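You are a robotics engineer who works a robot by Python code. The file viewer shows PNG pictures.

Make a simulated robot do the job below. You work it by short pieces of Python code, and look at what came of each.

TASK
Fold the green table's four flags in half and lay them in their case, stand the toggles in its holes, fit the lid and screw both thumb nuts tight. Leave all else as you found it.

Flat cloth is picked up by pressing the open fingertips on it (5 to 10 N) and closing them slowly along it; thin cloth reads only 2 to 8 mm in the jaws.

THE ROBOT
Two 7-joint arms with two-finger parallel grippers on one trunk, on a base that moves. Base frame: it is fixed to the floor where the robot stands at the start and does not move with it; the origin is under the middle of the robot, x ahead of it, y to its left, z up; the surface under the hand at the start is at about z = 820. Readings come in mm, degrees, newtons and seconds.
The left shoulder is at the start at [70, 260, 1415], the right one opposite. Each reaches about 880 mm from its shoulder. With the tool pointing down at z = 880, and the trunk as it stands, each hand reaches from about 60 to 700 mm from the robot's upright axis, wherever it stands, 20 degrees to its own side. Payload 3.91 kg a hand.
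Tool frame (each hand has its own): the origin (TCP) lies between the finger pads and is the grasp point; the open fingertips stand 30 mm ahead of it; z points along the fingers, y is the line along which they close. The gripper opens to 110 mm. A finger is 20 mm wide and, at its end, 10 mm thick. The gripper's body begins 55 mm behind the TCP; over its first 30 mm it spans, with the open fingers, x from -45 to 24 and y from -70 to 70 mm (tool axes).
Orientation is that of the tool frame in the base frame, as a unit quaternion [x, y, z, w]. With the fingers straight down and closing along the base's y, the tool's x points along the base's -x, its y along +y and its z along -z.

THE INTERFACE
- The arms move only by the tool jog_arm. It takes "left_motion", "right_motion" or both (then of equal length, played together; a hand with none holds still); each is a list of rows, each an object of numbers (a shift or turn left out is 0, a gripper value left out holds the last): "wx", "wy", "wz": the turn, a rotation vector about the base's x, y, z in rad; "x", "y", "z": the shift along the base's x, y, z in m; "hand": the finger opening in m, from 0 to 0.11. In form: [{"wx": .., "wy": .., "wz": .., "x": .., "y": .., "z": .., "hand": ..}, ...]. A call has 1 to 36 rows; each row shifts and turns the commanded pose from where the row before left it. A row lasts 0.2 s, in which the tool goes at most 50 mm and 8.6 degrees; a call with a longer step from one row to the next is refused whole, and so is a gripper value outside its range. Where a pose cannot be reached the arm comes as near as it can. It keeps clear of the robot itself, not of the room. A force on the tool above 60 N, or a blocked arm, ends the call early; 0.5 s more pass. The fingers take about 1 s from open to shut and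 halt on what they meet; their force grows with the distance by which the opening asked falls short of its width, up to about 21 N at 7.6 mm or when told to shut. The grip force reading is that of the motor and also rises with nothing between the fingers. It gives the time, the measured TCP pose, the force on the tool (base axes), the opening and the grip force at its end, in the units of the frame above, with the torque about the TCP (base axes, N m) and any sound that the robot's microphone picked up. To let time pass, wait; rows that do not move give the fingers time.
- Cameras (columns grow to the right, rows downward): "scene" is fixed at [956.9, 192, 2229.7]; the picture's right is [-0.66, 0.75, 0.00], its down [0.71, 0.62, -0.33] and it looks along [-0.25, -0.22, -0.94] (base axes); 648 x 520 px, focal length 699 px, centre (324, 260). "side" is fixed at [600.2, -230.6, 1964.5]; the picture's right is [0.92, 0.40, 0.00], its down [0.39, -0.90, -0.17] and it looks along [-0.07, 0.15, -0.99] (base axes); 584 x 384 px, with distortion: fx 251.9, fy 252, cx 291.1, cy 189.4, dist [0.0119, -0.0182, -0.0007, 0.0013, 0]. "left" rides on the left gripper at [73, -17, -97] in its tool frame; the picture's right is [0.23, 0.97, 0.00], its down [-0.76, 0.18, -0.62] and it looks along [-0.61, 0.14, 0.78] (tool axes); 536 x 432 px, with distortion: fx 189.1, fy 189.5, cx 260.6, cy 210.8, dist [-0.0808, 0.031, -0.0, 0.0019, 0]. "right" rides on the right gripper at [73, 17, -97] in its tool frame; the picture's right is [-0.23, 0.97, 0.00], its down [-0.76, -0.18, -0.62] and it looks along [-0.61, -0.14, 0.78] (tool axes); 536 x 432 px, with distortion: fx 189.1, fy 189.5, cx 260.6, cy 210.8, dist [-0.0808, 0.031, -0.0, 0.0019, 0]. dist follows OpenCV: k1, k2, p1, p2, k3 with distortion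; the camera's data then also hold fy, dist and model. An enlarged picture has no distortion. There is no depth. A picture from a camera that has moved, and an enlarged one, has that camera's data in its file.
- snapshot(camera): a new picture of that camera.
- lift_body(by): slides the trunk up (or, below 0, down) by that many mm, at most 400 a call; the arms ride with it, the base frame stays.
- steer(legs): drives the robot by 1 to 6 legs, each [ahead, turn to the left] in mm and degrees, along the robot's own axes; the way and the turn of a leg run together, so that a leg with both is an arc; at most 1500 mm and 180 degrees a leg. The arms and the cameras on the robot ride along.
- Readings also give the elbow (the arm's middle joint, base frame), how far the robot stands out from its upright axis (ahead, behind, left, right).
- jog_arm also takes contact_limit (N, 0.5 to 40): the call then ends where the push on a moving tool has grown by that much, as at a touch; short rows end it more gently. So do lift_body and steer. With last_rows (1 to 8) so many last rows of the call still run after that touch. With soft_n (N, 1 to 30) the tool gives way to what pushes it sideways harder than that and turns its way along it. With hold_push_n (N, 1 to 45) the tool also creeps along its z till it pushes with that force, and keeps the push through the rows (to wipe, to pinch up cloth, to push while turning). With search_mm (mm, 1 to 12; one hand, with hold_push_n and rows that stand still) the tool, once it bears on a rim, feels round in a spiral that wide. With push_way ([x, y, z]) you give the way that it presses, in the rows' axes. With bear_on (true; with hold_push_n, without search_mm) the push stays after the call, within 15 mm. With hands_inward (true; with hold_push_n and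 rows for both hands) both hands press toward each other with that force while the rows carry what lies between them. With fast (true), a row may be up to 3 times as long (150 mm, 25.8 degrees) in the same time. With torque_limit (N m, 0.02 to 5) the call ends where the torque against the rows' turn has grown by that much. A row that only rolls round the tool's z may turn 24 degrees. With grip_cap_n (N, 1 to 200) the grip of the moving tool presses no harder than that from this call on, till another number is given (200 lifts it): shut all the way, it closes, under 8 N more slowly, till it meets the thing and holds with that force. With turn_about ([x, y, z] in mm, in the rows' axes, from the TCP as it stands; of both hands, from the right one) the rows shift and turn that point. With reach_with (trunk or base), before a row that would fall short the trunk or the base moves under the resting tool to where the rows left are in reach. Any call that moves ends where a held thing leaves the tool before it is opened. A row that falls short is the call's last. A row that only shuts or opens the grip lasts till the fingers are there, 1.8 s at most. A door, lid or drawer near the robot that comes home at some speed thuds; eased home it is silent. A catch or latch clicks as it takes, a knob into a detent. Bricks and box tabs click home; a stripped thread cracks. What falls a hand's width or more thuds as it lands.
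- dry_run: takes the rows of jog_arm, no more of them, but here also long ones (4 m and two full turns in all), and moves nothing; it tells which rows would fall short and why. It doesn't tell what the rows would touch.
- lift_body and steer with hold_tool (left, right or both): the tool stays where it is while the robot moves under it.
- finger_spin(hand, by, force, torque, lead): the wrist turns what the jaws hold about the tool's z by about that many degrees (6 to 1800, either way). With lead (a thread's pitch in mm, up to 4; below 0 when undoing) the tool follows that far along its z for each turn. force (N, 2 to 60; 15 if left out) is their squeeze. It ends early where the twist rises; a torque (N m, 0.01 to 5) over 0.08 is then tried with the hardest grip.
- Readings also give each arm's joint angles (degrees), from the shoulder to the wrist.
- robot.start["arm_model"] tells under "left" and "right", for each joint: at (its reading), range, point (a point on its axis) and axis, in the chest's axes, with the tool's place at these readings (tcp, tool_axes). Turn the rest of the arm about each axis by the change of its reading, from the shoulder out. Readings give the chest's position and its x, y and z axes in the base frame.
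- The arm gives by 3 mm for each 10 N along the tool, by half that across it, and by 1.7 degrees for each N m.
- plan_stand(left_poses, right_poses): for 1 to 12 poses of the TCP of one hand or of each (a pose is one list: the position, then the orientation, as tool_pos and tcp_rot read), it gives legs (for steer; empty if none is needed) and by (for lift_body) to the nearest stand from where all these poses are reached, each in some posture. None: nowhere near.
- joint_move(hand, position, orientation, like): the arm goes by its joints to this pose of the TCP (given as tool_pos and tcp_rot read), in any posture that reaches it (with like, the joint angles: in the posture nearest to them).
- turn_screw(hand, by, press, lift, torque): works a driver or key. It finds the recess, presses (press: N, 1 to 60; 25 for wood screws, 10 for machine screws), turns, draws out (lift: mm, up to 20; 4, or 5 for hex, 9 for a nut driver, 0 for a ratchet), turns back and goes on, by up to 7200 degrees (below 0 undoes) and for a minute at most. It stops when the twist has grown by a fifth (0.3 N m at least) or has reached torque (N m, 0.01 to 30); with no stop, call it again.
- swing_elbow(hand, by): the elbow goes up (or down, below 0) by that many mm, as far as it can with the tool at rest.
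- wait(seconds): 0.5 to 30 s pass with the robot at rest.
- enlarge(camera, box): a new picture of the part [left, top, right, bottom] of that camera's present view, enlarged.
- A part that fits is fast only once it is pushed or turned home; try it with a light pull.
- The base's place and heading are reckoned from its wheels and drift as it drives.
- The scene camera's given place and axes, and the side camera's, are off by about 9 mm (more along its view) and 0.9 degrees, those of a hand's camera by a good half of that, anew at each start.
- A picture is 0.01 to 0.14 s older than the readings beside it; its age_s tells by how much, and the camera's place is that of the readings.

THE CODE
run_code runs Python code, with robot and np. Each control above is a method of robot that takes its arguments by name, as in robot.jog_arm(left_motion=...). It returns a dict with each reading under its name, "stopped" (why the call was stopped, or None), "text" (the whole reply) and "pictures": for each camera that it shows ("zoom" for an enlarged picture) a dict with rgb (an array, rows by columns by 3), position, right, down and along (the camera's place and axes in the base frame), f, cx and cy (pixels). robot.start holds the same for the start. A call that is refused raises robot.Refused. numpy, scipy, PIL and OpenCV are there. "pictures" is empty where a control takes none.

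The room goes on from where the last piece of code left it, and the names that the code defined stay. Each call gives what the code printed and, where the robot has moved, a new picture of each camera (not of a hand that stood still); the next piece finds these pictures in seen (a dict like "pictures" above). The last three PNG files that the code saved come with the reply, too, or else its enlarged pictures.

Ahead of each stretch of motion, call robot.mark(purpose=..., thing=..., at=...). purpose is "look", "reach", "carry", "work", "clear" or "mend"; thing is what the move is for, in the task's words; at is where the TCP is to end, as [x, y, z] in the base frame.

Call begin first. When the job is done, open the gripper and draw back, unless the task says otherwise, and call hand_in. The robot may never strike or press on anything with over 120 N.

Request:
begin()

```text
The code runs in /workdir/runs/start0.
t: 0.0
left_tool_pos: [640.1, 126.0, 1019.6]
left_tcp_rot: [0.001, 1.0, 0.0, 0.0]
left_ft_force: [0.0, 0.0, 0.0]
left_moment: [0.0, 0.0, 0.0]
left_width: 110.0
left_grasp_force: 0.1
left_joint angles: [52.9, -7.9, 7.1, 40.5, -74.0, -100.8, 75.7]
left_elbow: [388.0, 212.0, 1213.0]
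right_tool_pos: [553.8, -350.5, 1053.4]
right_tcp_rot: [0.0, 1.0, 0.0, -0.001]
right_ft_force: [0.0, 0.0, 0.0]
right_moment: [0.0, 0.0, 0.0]
right_width: 110.0
right_grasp_force: 0.0
right_joint angles: [89.3, 40.2, -109.8, 85.6, -69.8, 1.0, 135.6]
right_elbow: [378.0, -482.0, 1401.0]
trunk travel left (down, up): [-925.0, 15.0]
robot x, y, heading: [-1.5, 2.2, -0.1]
stands out: [690.0, 280.0, 320.0, 560.0]
chest position: [0.3, -0.2, 1415.3]
chest axes: [[1.0, 0.0, -0.0002], [0.0, 1.0, 0.0002], [0.0002, -0.0002, 1.0]]
at 0 s; pictures: scene, right, left, side
```

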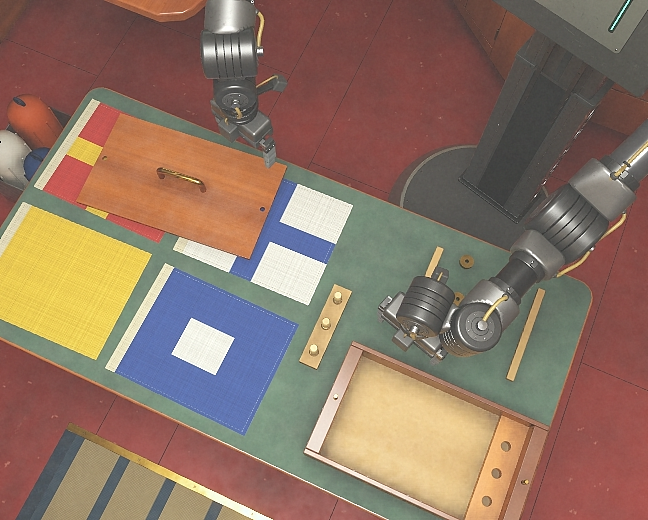

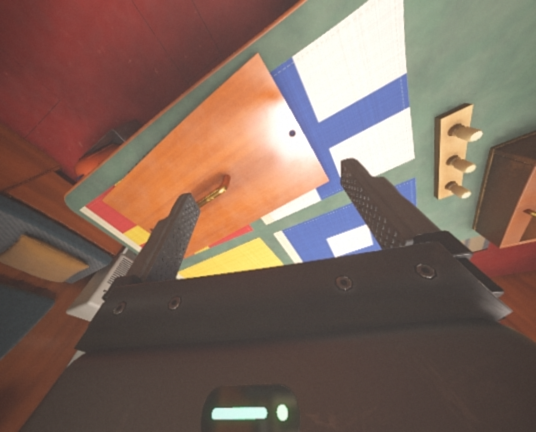

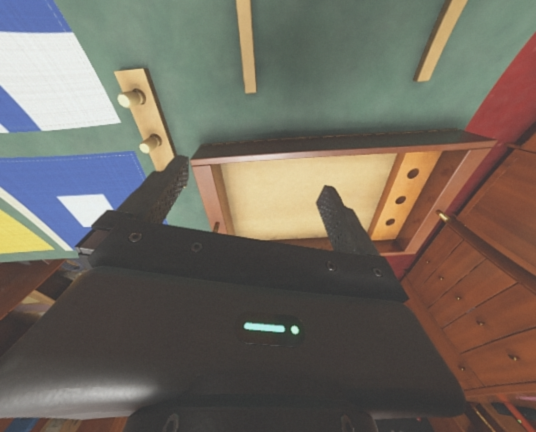

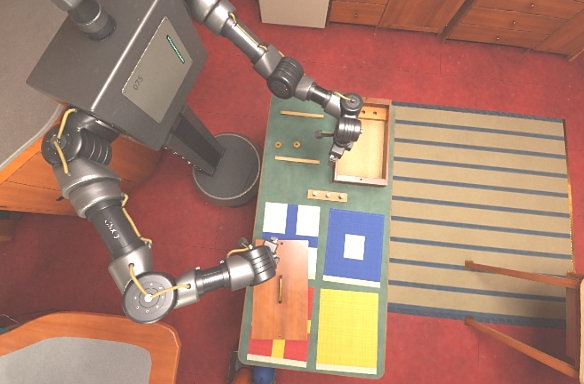

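```python
import numpy as np, cv2
from PIL import Image
print(robot.start.keys())
for k,v in robot.start['pictures'].items():
    print(k,{a:(b if a!='rgb' else b.shape) for a,b in v.items()})
print(robot.start['arm_model'])
r=robot.enlarge(camera='scene',box=[290,220,610,520])
z=r['pictures']['zoom']; print({a:(b if a!='rgb' else b.shape) for a,b in z.items()})
Image.fromarray(z['rgb']).save('a.png')
r=robot.enlarge(camera='scene',box=[0,80,360,440])
Image.fromarray(r['pictures']['zoom']['rgb']).save('b.png')
r=robot.enlarge(camera='side',box=[230,80,410,220])
Image.fromarray(r['pictures']['zoom']['rgb']).save('c.png')
```

```text
dict_keys(['stopped', 'text', 't', 'left_tool_pos', 'left_tcp_rot', 'left_ft_force', 'left_moment', 'left_width', 'left_grasp_force', 'left_joint angles', 'left_elbow', 'right_tool_pos', 'right_tcp_rot', 'right_ft_force', 'right_moment', 'right_width', 'right_grasp_force', 'right_joint angles', 'right_elbow', 'trunk travel left (down, up)', 'robot x, y, heading', 'stands out', 'chest position', 'chest axes', 'pictures', 'arm_model'])
scene {'position': array([ 956.9,  192. , 2229.7]), 'right': array([-0.659 ,  0.7522,  0.    ]), 'down': array([ 0.7093,  0.6214, -0.3327]), 'along': array([-0.2503, -0.2193, -0.943 ]), 'f': 699.4, 'cx': 324.0, 'cy': 260.0, 'age_s': 0.102, 'rgb': (520, 648, 3)}
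right {'position': array([ 480.5, -332.3, 1150.5]), 'right': array([ 0.2268,  0.974 , -0.001 ]), 'down': array([ 0.7614, -0.1766,  0.6237]), 'along': array([ 0.6073, -0.1421, -0.7817]), 'f': 189.1, 'cx': 260.6, 'cy': 210.8, 'fy': 189.5, 'dist': array([-0.0808,  0.031 , -0.    ,  0.0019,  0.    ]), 'model': 'radial', 'age_s': 0.093, 'rgb': (432, 536, 3)}
left {'position': array([ 566.6,  109.3, 1117. ]), 'right': array([-0.2267,  0.974 , -0.0014]), 'down': array([0.7605, 0.1779, 0.6245]), 'along': array([ 0.6084,  0.1405, -0.7811]), 'f': 189.1, 'cx': 260.6, 'cy': 210.8, 'fy': 189.5, 'dist': array([-0.0808,  0.031 , -0.    ,  0.0019,  0.    ]), 'model': 'radial', 'age_s': 0.078, 'rgb': (432, 536, 3)}
side {'position': array([ 600.2, -230.6, 1964.5]), 'right': array([0.9171, 0.3987, 0.    ]), 'down': array([ 0.3931, -0.9042, -0.167 ]), 'along': array([-0.0666,  0.1531, -0.986 ]), 'f': 251.9, 'cx': 291.1, 'cy': 189.4, 'fy': 252.0, 'dist': array([ 0.0119, -0.0182, -0.0007,  0.0013,  0.    ]), 'model': 'radial', 'age_s': 0.089, 'rgb': (384, 584, 3)}
{'left': {'at': [52.9, -7.94, 7.1, 40.46, -73.99, -100.83, 75.67], 'range': [[-66.0, 170.0], [-23.0, 147.0], [-147.0, 147.0], [2.0, 144.0], [-84.0, 84.0], [-115.0, 115.0], [-172.0, 172.0]], 'point': [[69.7, 188.0, 0.1], [69.7, 260.4, 0.0], [159.4, 244.7, -67.8], [387.6, 211.9, -201.7], [620.8, 200.2, -220.0], [639.5, 126.5, -205.4], [639.5, 126.4, -260.4]], 'axis': [[0.0, -1.0, 0.0002], [0.6031, 0.0001, 0.7977], [-0.79, 0.1382, 0.5973], [-0.0348, -0.9828, 0.1813], [-0.0469, 0.1829, 0.982], [-0.9692, -0.2464, -0.0004], [-0.0007, 0.0008, 1.0]], 'slides': [False, False, False, False, False, False, False], 'tcp': [639.6, 126.3, -395.4], 'tool_axes': [[-1.0, 0.0011, -0.0007], [0.0011, 1.0, -0.0008], [0.0007, -0.0008, -1.0]]}, 'right': {'at':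 [89.28, 40.24, -109.8, 85.61, -69.8, 1.0, 135.65], 'range': [[-66.0, 170.0], [-23.0, 147.0], [-147.0, 147.0], [2.0, 144.0], [-84.0, 84.0], [-115.0, 115.0], [-172.0, 172.0]], 'point': [[69.7, -187.6, 0.1], [69.7, -259.9, 0.1], [156.3, -333.3, -0.9], [377.2, -482.1, -14.2], [552.6, -349.1, -93.9], [553.5, -350.1, -171.5], [553.5, -350.1, -226.5]], 'axis': [[0.0, -1.0, 0.0002], [-0.0124, -0.0002, -0.9999], [0.7632, -0.6461, -0.0094], [0.2305, 0.2587, 0.938], [0.7148, -0.6991, 0.0172], [0.6993, 0.7149, -0.0009], [-0.0008, -0.0005, -1.0]], 'slides': [False, False, False, False, False, False, False], 'tcp': [553.4, -350.2, -361.5], 'tool_axes': [[-1.0, 0.0002, 0.0008], [0.0002, 1.0, -0.0005], [-0.0008, -0.0005, -1.0]]}}
{'position': array([ 956.9,  192. , 2229.7]), 'right': array([-0.659 ,  0.7522,  0.    ]), 'down': array([ 0.7093,  0.6214, -0.3327]), 'along': array([-0.2503, -0.2193, -0.943 ]), 'f': 1212.3, 'cx': 105.6, 'cy': 69.3, 'age_s': 0.102, 'rgb': (520, 648, 3)}
at 0 s; pictures: a.png, b.png, c.png
```

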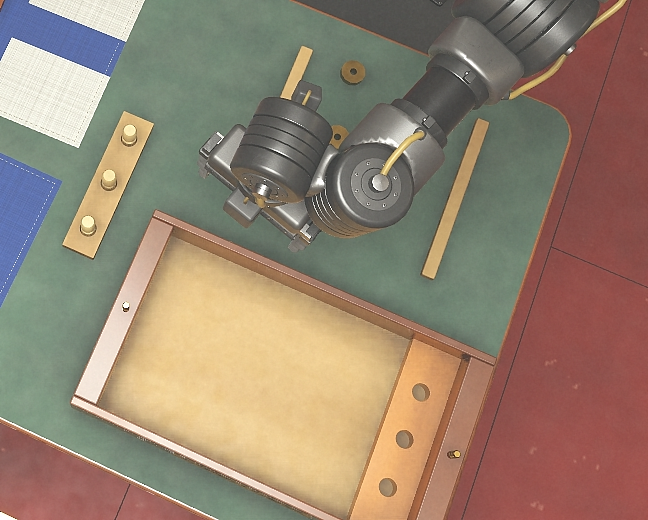

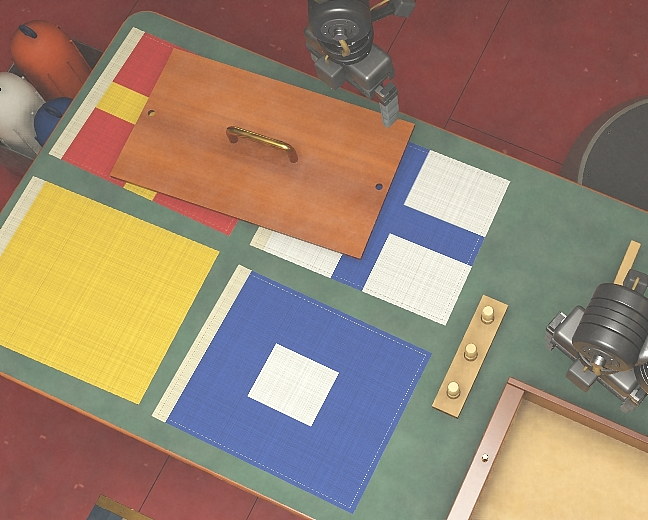

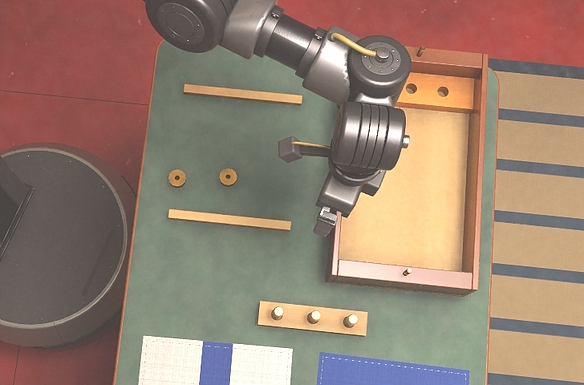

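```python
from scipy.spatial.transform import Rotation as R
def ray(cam,u,v):
    f=cam['f']; fy=cam.get('fy',f)
    if 'dist' in cam and cam['dist'] is not None:
        K=np.array([[f,0,cam['cx']],[0,fy,cam['cy']],[0,0,1.]])
        p=cv2.undistortPointsIter(np.array([[[u,v]]],float),K,np.array(cam['dist'],float),None,None,(cv2.TERM_CRITERIA_COUNT|cv2.TERM_CRITERIA_EPS,100,1e-9))[0,0]
        x,y=p
    else:
        x=(u-cam['cx'])/f; y=(v-cam['cy'])/fy
    d=x*np.array(cam['right'])+y*np.array(cam['down'])+np.array(cam['along'])
    return np.array(cam['position'],float),d/np.linalg.norm(d)
def bp(cam,u,v,z):
    o,d=ray(cam,u,v); return o+d*(z-o[2])/d[2]
def proj(cam,P):
    P=np.asarray(P,float); q=P-np.array(cam['position'])
    X=q@np.array(cam['right']);Y=q@np.array(cam['down']);Z=q@np.array(cam['along'])
    x=X/Z;y=Y/Z
    if 'dist' in cam and cam['dist'] is not None:
        k1,k2,p1,p2,k3=cam['dist']; r2=x*x+y*y
        s=1+k1*r2+k2*r2*r2+k3*r2**3
        x,y=x*s+2*p1*x*y+p2*(r2+2*x*x), y*s+p1*(r2+2*y*y)+2*p2*x*y
    u=cam['f']*x+cam['cx']; v=cam.get('fy',cam['f'])*y+cam['cy']
    u=np.where(Z>0,u,-1e4)
    return np.stack([u,v],-1)
def tri(obs):
    A=np.zeros((3,3));b=np.zeros(3);rs=[]
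    for cam,u,v in obs:
        o,d=ray(cam,u,v);M=np.eye(3)-np.outer(d,d);A+=M;b+=M@o;rs.append((o,M))
    P=np.linalg.solve(A,b)
    return P,[float(np.linalg.norm(M@(P-o))) for o,M in rs]
def ortho(cam,x0,x1,y0,y1,z,s=1.0,grid=50,name=None):
    # picture: right = -y (y1 at the left), up = +x
    W=int((y1-y0)*s);H=int((x1-x0)*s)
    yy=y1-(np.arange(W)+.5)/s; xx=x1-(np.arange(H)+.5)/s
    X,Y=np.meshgrid(xx,yy,indexing='ij')
    uv=proj(cam,np.stack([X,Y,np.full_like(X,z)],-1)).astype(np.float32)
    im=cv2.remap(cam['rgb'],uv[...,0],uv[...,1],cv2.INTER_CUBIC)
    im=np.ascontiguousarray(im)
    if grid:
        for gx in np.arange(np.ceil(x0/grid)*grid,x1,grid):
            r=int((x1-gx)*s); cv2.line(im,(0,r),(8,r),(255,255,255),1); cv2.putText(im,str(int(gx)),(10,r+4),0,0.35,(255,255,255),1)
            for gy in np.arange(np.ceil(y0/grid)*grid,y1,grid):
                c=int((y1-gy)*s); cv2.drawMarker(im,(c,r),(0,255,255),cv2.MARKER_CROSS,5,1)
        for gy in np.arange(np.ceil(y0/grid)*grid,y1,grid):
            c=int((y1-gy)*s); cv2.putText(im,str(int(gy)),(c-12,12),0,0.35,(255,255,255),1)
    if name: Image.fromarray(im).save(name)
    return im
S0=robot.start['pictures']
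ortho(S0['scene'],250,1000,-950,500,820,0.9,100,'a.png')
ortho(S0['side'],250,1000,-950,500,820,0.9,100,'b.png')
```

```text
at 0 s; pictures: a.png, b.png
```

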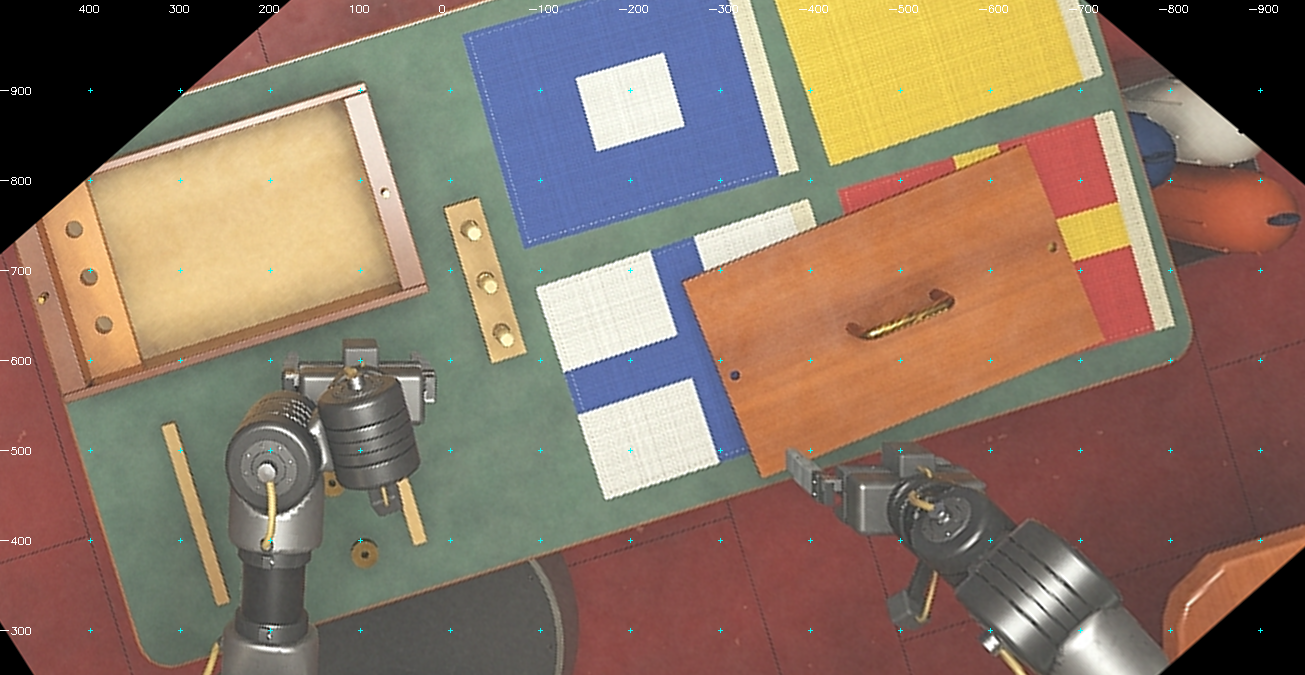

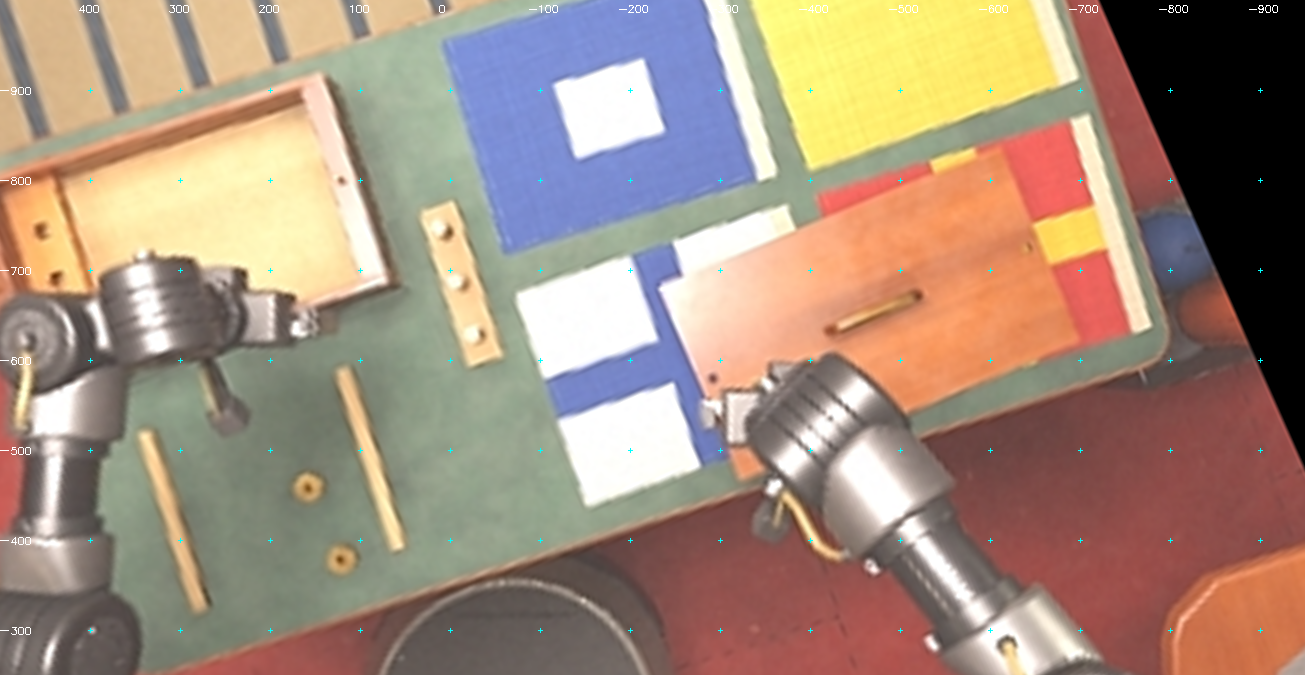

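```python
def zoom(camera,box,name=None):
    r=robot.enlarge(camera=camera,box=[int(b) for b in box]); z=r['pictures']['zoom']
    if name: Image.fromarray(z['rgb']).save(name)
    return z
Z={}
Z['sc_tog']=zoom('scene',[275,275,395,375],'a.png')
Z['sc_nut']=zoom('scene',[410,235,520,325],'b.png')
Z['sc_holes']=zoom('scene',[450,410,580,520],'c.png')
```

```text
at 0 s; pictures: a.png, b.png, c.png
```

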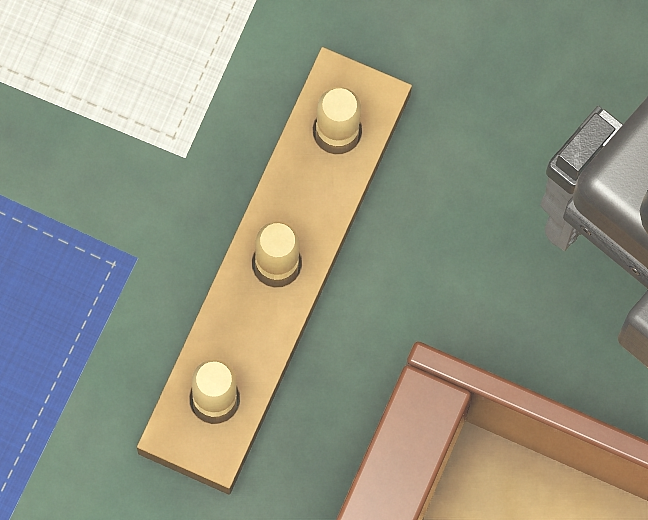

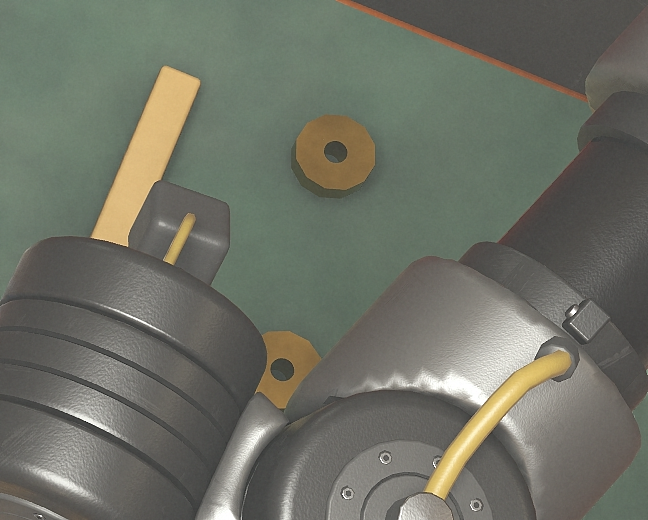

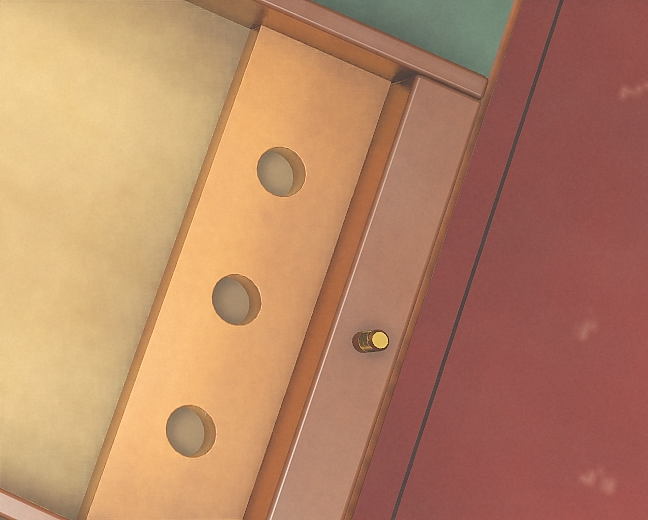

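```python
Z['r_tog']=zoom('right',[400,90,536,210],'a.png')
Z['l_tog']=zoom('left',[80,55,230,185],'b.png')
Z['l_holes']=zoom('left',[350,125,500,255],'c.png')
```

```text
at 0 s; pictures: a.png, b.png, c.png
```

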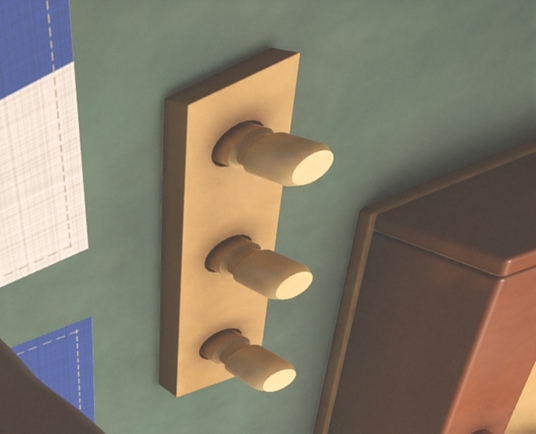

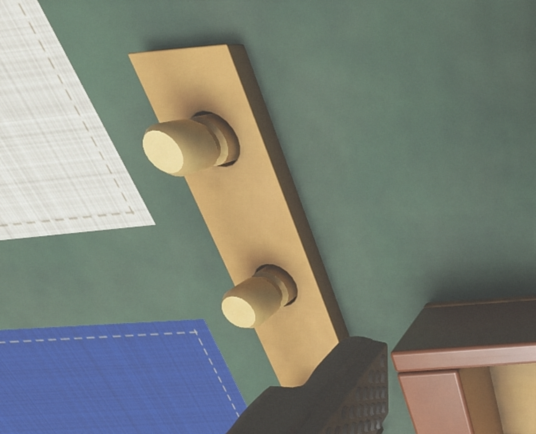

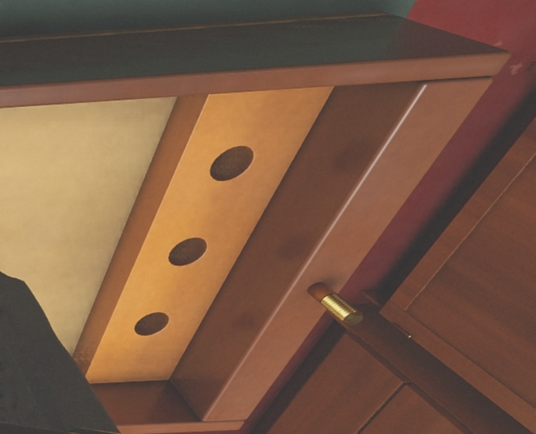

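```python
Z['sd_tog']=zoom('side',[280,165,380,231],'a.png')
Z['sd_nut']=zoom('side',[255,100,355,170],'b.png')
Z['sd_case']=zoom('side',[325,90,425,156],'c.png')
```

```text
at 0 s; pictures: a.png, b.png, c.png
```

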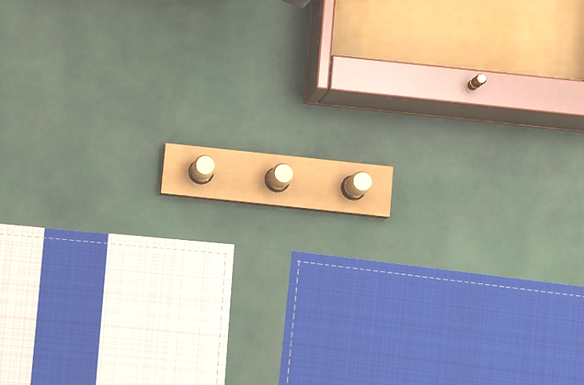

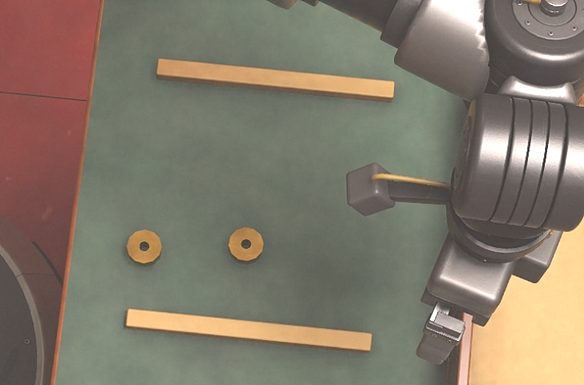

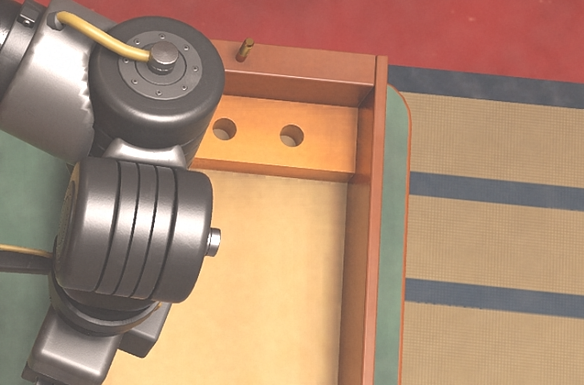

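```python
Z['sc_lid']=zoom('scene',[65,95,300,280],'a.png')
Z['r_lid']=zoom('right',[160,40,350,230],'b.png')
Z['sd_lid']=zoom('side',[230,255,400,380],'c.png')
```

```text
at 0 s; pictures: a.png, b.png, c.png
```

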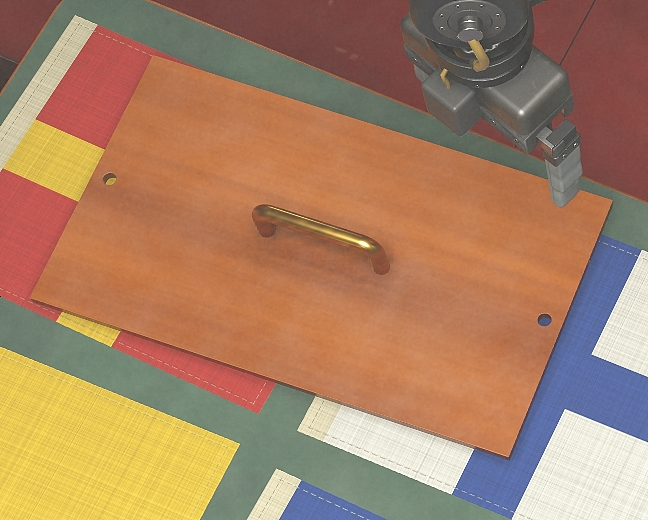

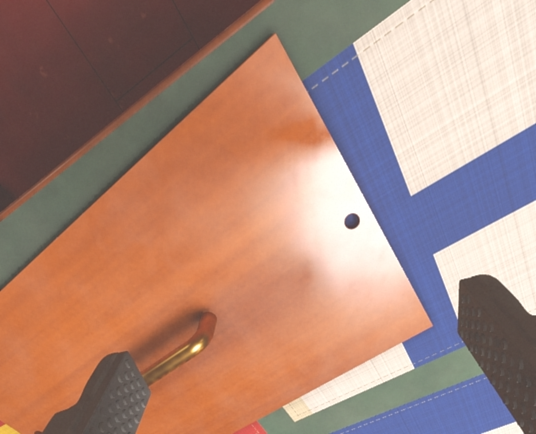

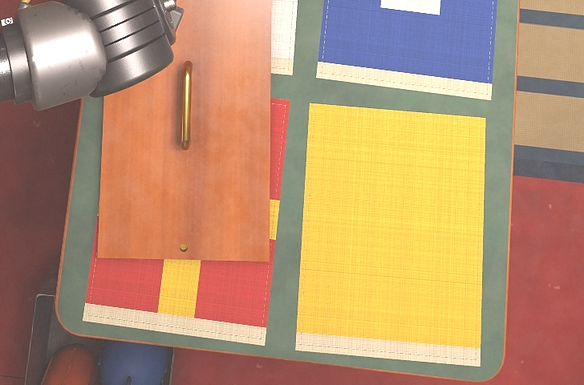

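```python
Z['sd_mid']=zoom('side',[245,190,400,292],'a.png')
Z['sc_mid']=zoom('scene',[90,175,400,440],'b.png')
Z['r_mid']=zoom('right',[250,0,470,180],'c.png')
```

```text
at 0 s; pictures: a.png, b.png, c.png
```

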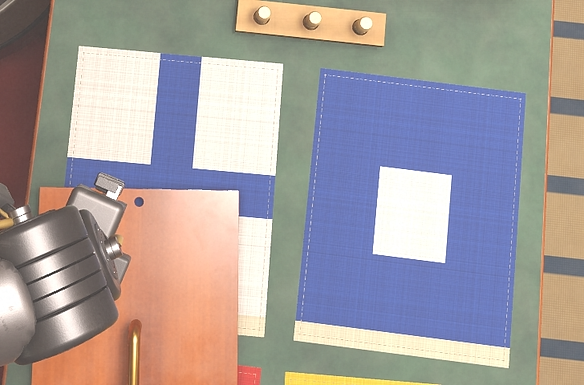

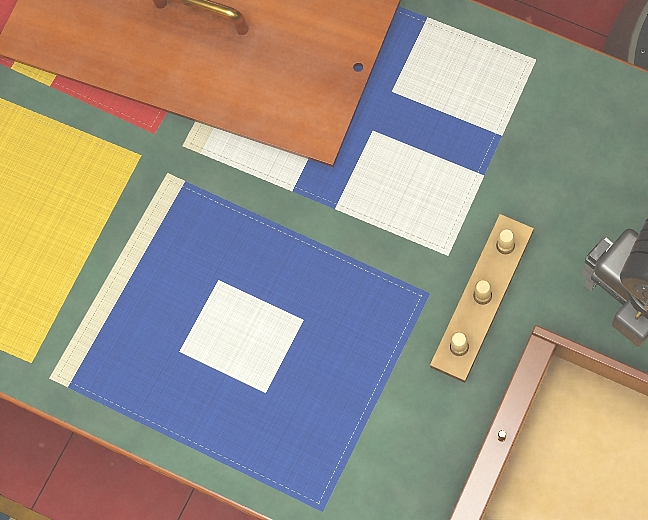

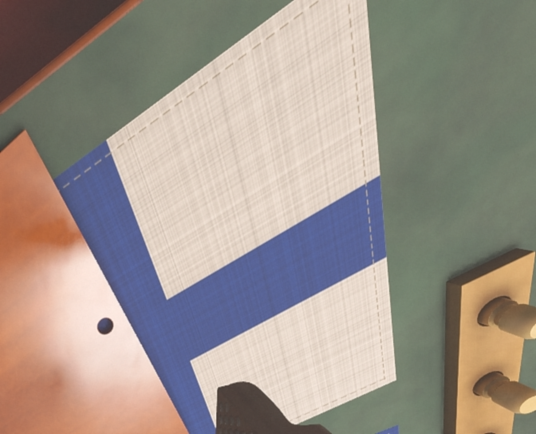

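```python
Z['l_case']=zoom('left',[170,0,500,260],'a.png')
Z['sc_case']=zoom('scene',[290,330,450,470],'b.png')
Z['sc_bat']=zoom('scene',[470,270,620,440],'c.png')
```

```text
at 0 s; pictures: a.png, b.png, c.png
```

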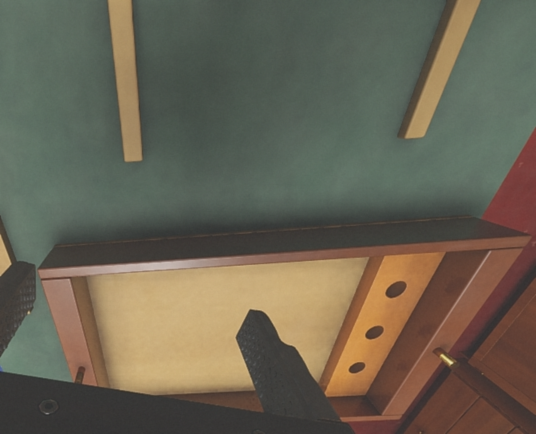

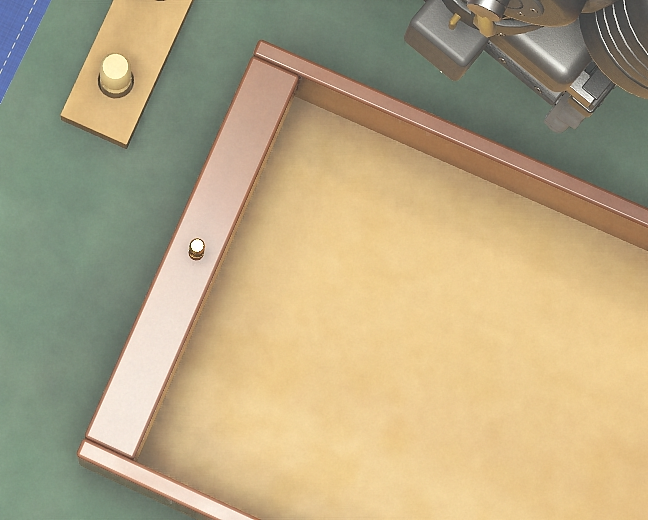

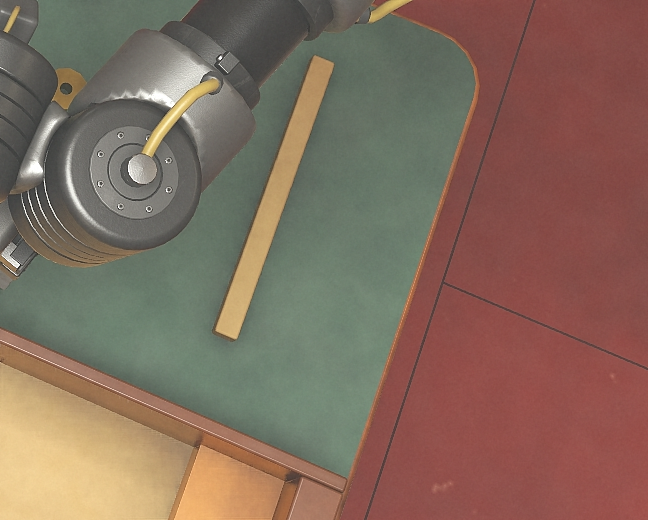

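```python
from scipy.optimize import least_squares
CID={'sc':0,'sd':1,'l':2,'r':3}
COR=np.zeros((4,6))
def corr(cam,c):
    M=np.stack([cam['right'],cam['down'],cam['along']],1).astype(float)
    U,_,Vt=np.linalg.svd(M);M=U@Vt
    M2=M@R.from_rotvec(np.radians(c[3:6])).as_matrix()
    d=dict(cam); d['position']=np.array(cam['position'])+M@c[:3]
    d['right'],d['down'],d['along']=M2[:,0],M2[:,1],M2[:,2]
    return d
def C(key): return corr(Z[key],COR[CID[key.split('_')[0]]])
OBS={
'crossFL':[('sc_tog',186,157),('r_tog',88,248),('l_tog',155,224),('sd_tog',234,244)],
'blueNL':[('sc_tog',137,258),('r_tog',93,317),('l_tog',203,320),('sd_tog',292,251)],
'rackNR':[('sc_tog',322,47),('r_tog',187,104),('l_tog',129,54),('sd_tog',161,192)],
'rackNL':[('sc_tog',411,86),('r_tog',300,53),('l_tog',227,44),('sd_tog',165,143)],
'rackFR':[('sc_tog',137,448),('r_tog',177,397),('sd_tog',390,216)],
'T1':[('sc_tog',340,104),('r_tog',313,167),('l_tog',163,153),('sd_tog',204.5,165)],
'T2':[('sc_tog',277,239),('r_tog',293,285),('l_tog',238,311),('sd_tog',283,173)],
'T3':[('sc_tog',213,378),('r_tog',279,380),('sd_tog',362,181)],
'H1':[('sc_holes',281,171),('l_holes',231,163)],
'H2':[('sc_holes',236.5,299),('l_holes',187.5,251),('sd_case',225,129)],
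'H3':[('sc_holes',191,431),('l_holes',151,323),('sd_case',292,136)],
'studL':[('sc_holes',379,340),('l_holes',355,318),('sd_case',249,42)],
'studR':[('sc_case',197,245),('sd_tog',481,79)],
'N1':[('sc_nut',335.5,152),('sd_nut',144,246)],
'N2':[('sc_nut',282,370),('sd_nut',246,243.5)],
'lidHL':[('sc_lid',544.5,320),('r_lid',352,221),('sd_mid',138.5,202)],
'lidHR':[('sc_lid',110,179),('sd_lid',183.5,247.5)],
'lidNL':[('sc_lid',612,200),('r_lid',275,34),('sd_mid',40,187)],
'lidFL':[('sc_lid',510,456),('r_lid',432,325),('sd_mid',239,190)],
'lidNR':[('sc_lid',153,56),('sd_lid',98,258)],
'lidFR':[('sc_lid',31,299),('sd_lid',269,260)],
'crossNL':[('sc_mid',536,59),('sd_mid',79,46)],
'c1':[('sc_mid',392,91),('sd_mid',150,164),('r_mid',167,299)],
'c2':[('sc_mid',372,131),('sd_mid',192,168),('r_mid',190,361)],
'c3':[('sc_mid',502,135),('sd_mid',160,53),('r_mid',380,176)],
'c4':[('sc_mid',485,175),('sd_mid',202,57),('r_mid',386,257)],
'c5':[('sc_mid',427,17),('r_mid',107,140)],
'crossFR':[('sc_mid',183,147),('sd_mid',264,337),('r_lid',296,421)],
'blueNR':[('sc_mid',168,173),('sd_mid',294,340)],
'blueFR':[('sc_mid',50,378),('sd_mid',509,368)],
'blueFL':[('sc_mid',323,511),('sd_mid',525,93)],
'b1':[('sc_mid',218,280),('sd_mid',373,254)],
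'b3':[('sc_mid',267,393),('sd_mid',452,175)],
'yelNL':[('sc_mid',141,155),('sd_lid',310,103)],
'yelFL':[('sc_mid',32,362),('sd_lid',485,117)],
'redFL':[('sc_lid',259,412),('sd_lid',289,100)],
'redNR':[('sc_lid',76,15),('sd_lid',83,320)],
'batL_FR':[('sc_bat',215,332),('sd_nut',393,98),('l_case',405,138)],
'batL_FL':[('sc_bat',238,338),('sd_nut',394,82),('l_case',424,137)],
'batL_NL':[('sc_bat',334,62),('sd_nut',159,59)],
'batR_FL':[('sd_nut',372,334),('l_case',142,160)],
'batR_FR':[('sd_nut',371,351),('l_case',124,162)],
'batR_NR':[('sd_nut',126,326),('sc_nut',164,66)],
'caseNR':[('sc_case',260,41),('l_case',38,269),('sd_tog',318,88)],
'blkNL':[('sc_holes',391,81),],
}
del OBS['blkNL']
FLAT=['crossFL','blueNL','crossNL','c1','c2','c3','c4','c5','crossFR','blueNR','blueFR','blueFL','b1','b3','yelNL','yelFL','redFL','redNR']
def BA(OBS,FLAT,extra=None,zt0=821,zsig=3,verbose=True):
    global COR
    names=list(OBS)
    P0=np.array([tri([(C(k),u,v) for k,u,v in OBS[n]])[0] for n in names])
    sig=np.array([[5,5,8,.5,.5,.5],[5,5,8,.5,.5,.5],[3,3,4,.3,.3,.3],[3,3,4,.3,.3,.3]])
    def res(x):
        c=x[:24].reshape(4,6); zt=x[24]; P=x[25:].reshape(-1,3)
        cams={}
        out=[(c/sig).ravel(),[(zt-zt0)/zsig]]
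        for i,n in enumerate(names):
            for k,u,v in OBS[n]:
                if k not in cams: cams[k]=corr(Z[k],c[CID[k.split('_')[0]]])
                out.append((proj(cams[k],P[i])-[u,v])/1.0)
            if n in FLAT: out.append([(P[i,2]-zt)/0.5])
        if extra: out.append(extra(dict(zip(names,P)),zt))
        return np.concatenate(out)
    s=least_squares(res,np.concatenate([COR.ravel(),[zt0],P0.ravel()]),loss='soft_l1',f_scale=2.0,x_scale='jac')
    COR=s.x[:24].reshape(4,6); P=dict(zip(names,s.x[25:].reshape(-1,3)))
    if verbose:
        print(np.round(COR,2),s.x[24])
        for n in names: print(n,np.round(P[n],1),[round(float(np.linalg.norm(proj(C(k),P[n])-[u,v])),1) for k,u,v in OBS[n]])
    return P
PT=BA(OBS,FLAT)
```

```text
[[ 1.6   1.72  0.31 -0.05  0.23 -0.01]
 [-0.58  5.19 -1.87 -0.27 -0.09  0.34]
 [ 0.93  0.86 -7.26 -0.07  0.04  0.05]
 [ 0.4  -1.37  7.03  0.06 -0.03 -0.04]] 821.5278395922501
crossFL [677.3 -86.5 821.3] [0.5, 0.8, 0.3, 0.2]
blueNL [721.  -73.3 821.6] [0.3, 0.5, 0.1, 0.5]
rackNR [609.3 -73.  833.6] [0.3, 0.6, 0.4, 0.4]
rackNL [597.8 -35.6 834.1] [1.2, 0.5, 0.8, 0.9]
rackFR [779.4 -20.6 833.9] [0.1, 0.0, 0.3]
T1 [631.6 -45.6 870.3] [0.4, 0.5, 1.0, 0.9]
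T2 [688.1 -28.6 869.9] [0.2, 0.2, 0.2, 0.4]
T3 [745.  -11.1 870. ] [0.4, 0.2, 0.6]
H1 [642.6 389.3 847.1] [0.4, 0.4]
H2 [694.6 405.4 847.4] [0.2, 0.2, 0.6]
H3 [746.7 421.6 846.9] [0.4, 0.4, 0.3]
studL [681.9 446.2 907.2] [0.6, 0.6, 0.2]
studR [792.5  86.5 907.6] [0.2, 0.2]
N1 [386.9 104.6 834.2] [0.2, 0.5]
N2 [465.9 140.5 834.7] [0.2, 0.6]
lidHL [ 582.9 -303.6  829.7] [0.2, 0.2, 0.5]
lidHR [ 723.9 -651.8  830.6] [0.1, 0.1]
lidNL [ 469.3 -334.2  829.1] [0.4, 0.2, 0.3]
lidFL [ 684.6 -246.1  830.3] [0.8, 1.1, 1.0]
lidNR [ 622.3 -709.8  829.4] [0.3, 0.4]
lidFR [ 837.3 -621.3  829. ] [0.2, 0.3]
crossNL [ 442.5 -163.7  821.5] [0.1, 0.1]
c1 [ 577.4 -258.8  821.6] [0.2, 0.0, 0.1]
c2 [ 625.8 -243.4  821.5] [0.7, 0.8, 0.1]
c3 [ 536.7 -132.8  821.6] [0.4, 0.6, 0.5]
c4 [ 584.  -117.2  821.5] [0.8, 0.4, 0.3]
c5 [ 483.7 -289.3  821.5] [0.7, 0.3]
crossFR [ 776.3 -386.4  821.5] [0.6, 0.7, 0.2]
blueNR [ 808.6 -376.6  821.5] [0.3, 0.3]
blueFR [1046.  -308.2  821.6] [0.5, 0.6]
blueFL [957.4  -5.  821.5] [0.2, 0.2]
b1 [ 857.6 -251.4  821.5] [0.1, 0.1]
b3 [ 910.  -129.6  821.5] [0.6, 0.6]
yelNL [ 813.2 -413.   821.6] [0.4, 0.5]
yelFL [1046.2 -333.8  821.6] [0.6, 0.7]
redFL [ 784.7 -420.5  821.5] [0.1, 0.2]
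redNR [ 636.  -791.9  821.6] [0.3, 0.4]
batL_FR [530.7 314.9 829. ] [0.7, 0.4, 0.8]
batL_FL [526.1 327.9 831.4] [1.4, 0.5, 1.0]
batL_NL [329.7 266.3 832.8] [0.2, 0.3]
batR_FL [593.6 110.2 831.2] [0.3, 0.3]
batR_FR [598.3  95.8 832.4] [0.4, 0.4]
batR_NR [399.6  35.9 828.4] [0.2, 0.1]
caseNR [686.6  39.5 881.8] [0.3, 0.5, 0.8]
at 0 s; pictures: none, as the robot has not moved
```

```python
Z['sc_rob']=zoom('scene',[370,0,648,290],'a.png')
Z['sd_rob']=zoom('side',[10,0,310,230],'b.png')
Z['sd_floor']=zoom('side',[0,180,310,384],'c.png')
TH=np.radians(17.1); EA=np.array([np.cos(TH),np.sin(TH),0]); EB=np.array([-np.sin(TH),np.cos(TH),0]); EZ=np.array([0,0,1.])
def T(P): P=np.asarray(P,float); return np.stack([P@EA,P@EB,P[...,2]],-1)
def W(a,b,z): return a*EA+b*EB+z*EZ
for n in PT: print(n,np.round(T(PT[n]),1))
```

```text
crossFL [ 622.  -281.8  821.3]
blueNL [ 667.6 -282.   821.6]
rackNR [ 560.9 -249.   833.6]
rackNL [ 560.9 -209.8  834.1]
rackFR [ 738.9 -248.8  833.9]
T1 [ 590.3 -229.3  870.3]
T2 [ 649.3 -229.7  869.9]
T3 [ 708.8 -229.7  870. ]
H1 [728.7 183.1 847.1]
H2 [783.1 183.2 847.4]
H3 [837.7 183.4 846.9]
studL [783.  226.  907.2]
studR [ 782.9 -150.4  907.6]
N1 [400.5 -13.8 834.2]
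N2 [486.6  -2.7 834.7]
lidHL [ 467.9 -461.6  829.7]
lidHR [ 500.3 -835.8  830.6]
lidNL [ 350.3 -457.4  829.1]
lidFL [ 582.  -436.5  830.3]
lidNR [ 386.1 -861.4  829.4]
lidFR [ 617.6 -840.1  829. ]
crossNL [ 374.8 -286.6  821.5]
c1 [ 475.8 -417.1  821.6]
c2 [ 526.6 -416.6  821.5]
c3 [ 473.9 -284.7  821.6]
c4 [ 523.7 -283.8  821.5]
c5 [ 377.3 -418.8  821.5]
crossFR [ 628.3 -597.6  821.5]
blueNR [ 662.1 -597.7  821.5]
blueFR [ 909.1 -602.1  821.6]
blueFL [ 913.6 -286.3  821.5]
b1 [ 745.8 -492.5  821.5]
b3 [ 831.7 -391.5  821.5]
yelNL [ 655.8 -633.8  821.6]
yelFL [ 901.8 -626.7  821.6]
redFL [ 626.4 -632.6  821.5]
redNR [ 375.  -943.9  821.6]
batL_FR [599.9 145.  829. ]
batL_FL [599.3 158.7 831.4]
batL_NL [393.5 157.6 832.8]
batR_FL [599.8 -69.2 831.2]
batR_FR [600.1 -84.4 832.4]
batR_NR [392.5 -83.2 828.4]
caseNR [ 667.8 -164.1  881.8]
at 0 s; pictures: a.png, b.png, c.png
```

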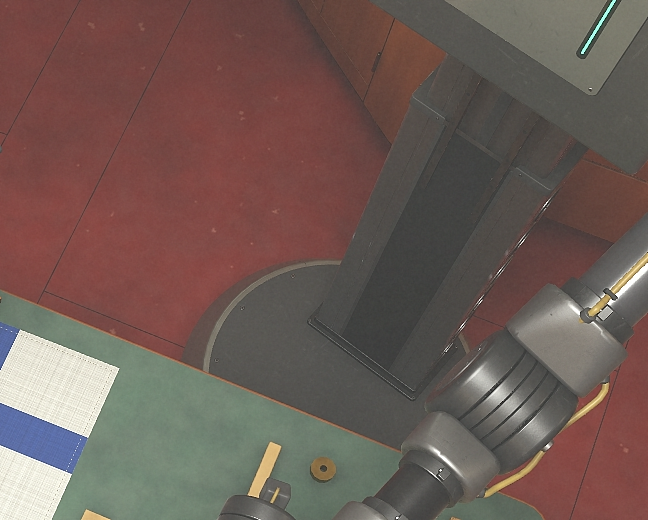

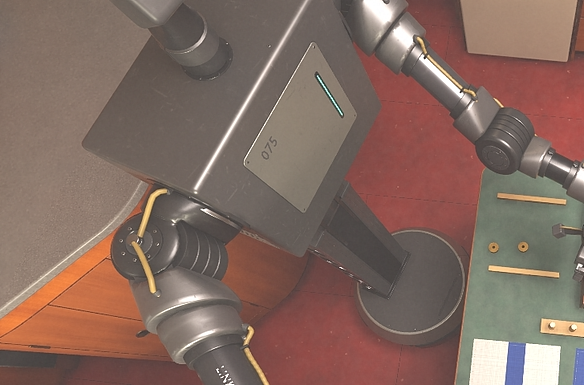

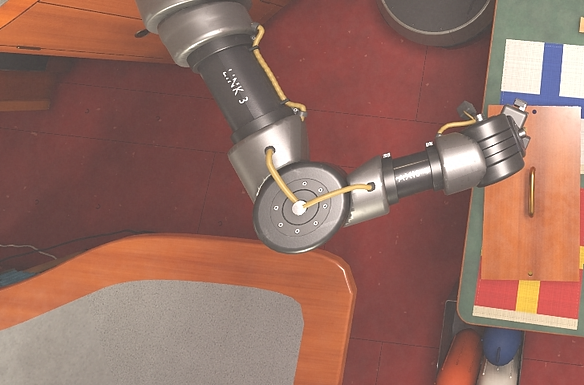

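```python
def orthoT(cam,a0,a1,b0,b1,z,s=1.0,grid=50,name=None,Wf=None):
    Wd=int((b1-b0)*s);H=int((a1-a0)*s)
    bb=b1-(np.arange(Wd)+.5)/s; aa=a1-(np.arange(H)+.5)/s
    A,B=np.meshgrid(aa,bb,indexing='ij')
    P=A[...,None]*EA+B[...,None]*EB+z*EZ
    if Wf: P=Wf(P)
    uv=proj(cam,P).astype(np.float32)
    im=np.ascontiguousarray(cv2.remap(cam['rgb'],uv[...,0],uv[...,1],cv2.INTER_CUBIC))
    if grid:
        for g in np.arange(np.ceil(a0/grid)*grid,a1,grid):
            r=int((a1-g)*s); cv2.putText(im,str(int(g)),(2,r+4),0,0.35,(255,255,255),1)
            for h in np.arange(np.ceil(b0/grid)*grid,b1,grid):
                c=int((b1-h)*s); cv2.drawMarker(im,(c,r),(0,255,255),cv2.MARKER_CROSS,5,1)
        for h in np.arange(np.ceil(b0/grid)*grid,b1,grid):
            c=int((b1-h)*s); cv2.putText(im,str(int(h)),(c-12,12),0,0.35,(255,255,255),1)
    if name: Image.fromarray(im).save(name)
    return im
sd0=corr(S0['side'],COR[1]); sc0=corr(S0['scene'],COR[0])
orthoT(sd0,-1000,1200,-1400,1000,780,0.42,200,'a.png')
orthoT(sd0,-1200,1200,-1600,1200,0,0.38,200,'b.png')
orthoT(sc0,-1200,1200,-1600,1200,0,0.38,200,'c.png')
# robot body
for nm,o in {'chest FR bottom':[(C('sc_rob'),None,None)]}.items(): pass
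print('chest bottom front-left',tri([(C('sc_rob'),634,175),(C('sd_rob'),381,104)]))
print('screen corner',tri([(C('sc_rob'),593,96),(C('sd_rob'),358,115)]))
print('column foot FR',tri([(C('sc_rob'),308,320),(C('sd_rob'),389,298)]))
print('column foot FL',tri([(C('sc_rob'),414,399),(C('sd_rob'),410,253)]))
```

```text
chest bottom front-left (array([ 132.85584636,  171.75191759, 1233.32351484]), [1.0493108408809066, 1.0493108408809408])
screen corner (array([ 141.16116968,  101.65319252, 1294.70929977]), [0.7119262140799071, 0.711926214079895])
column foot FR (array([ -35.080657  , -113.23462505,  288.66011814]), [1.6030361820204337, 1.603036182020383])
column foot FL (array([-50.14386704, 108.02406761, 260.4268187 ]), [1.308179290514549, 1.308179290514551])
at 0 s; pictures: a.png, b.png, c.png
```

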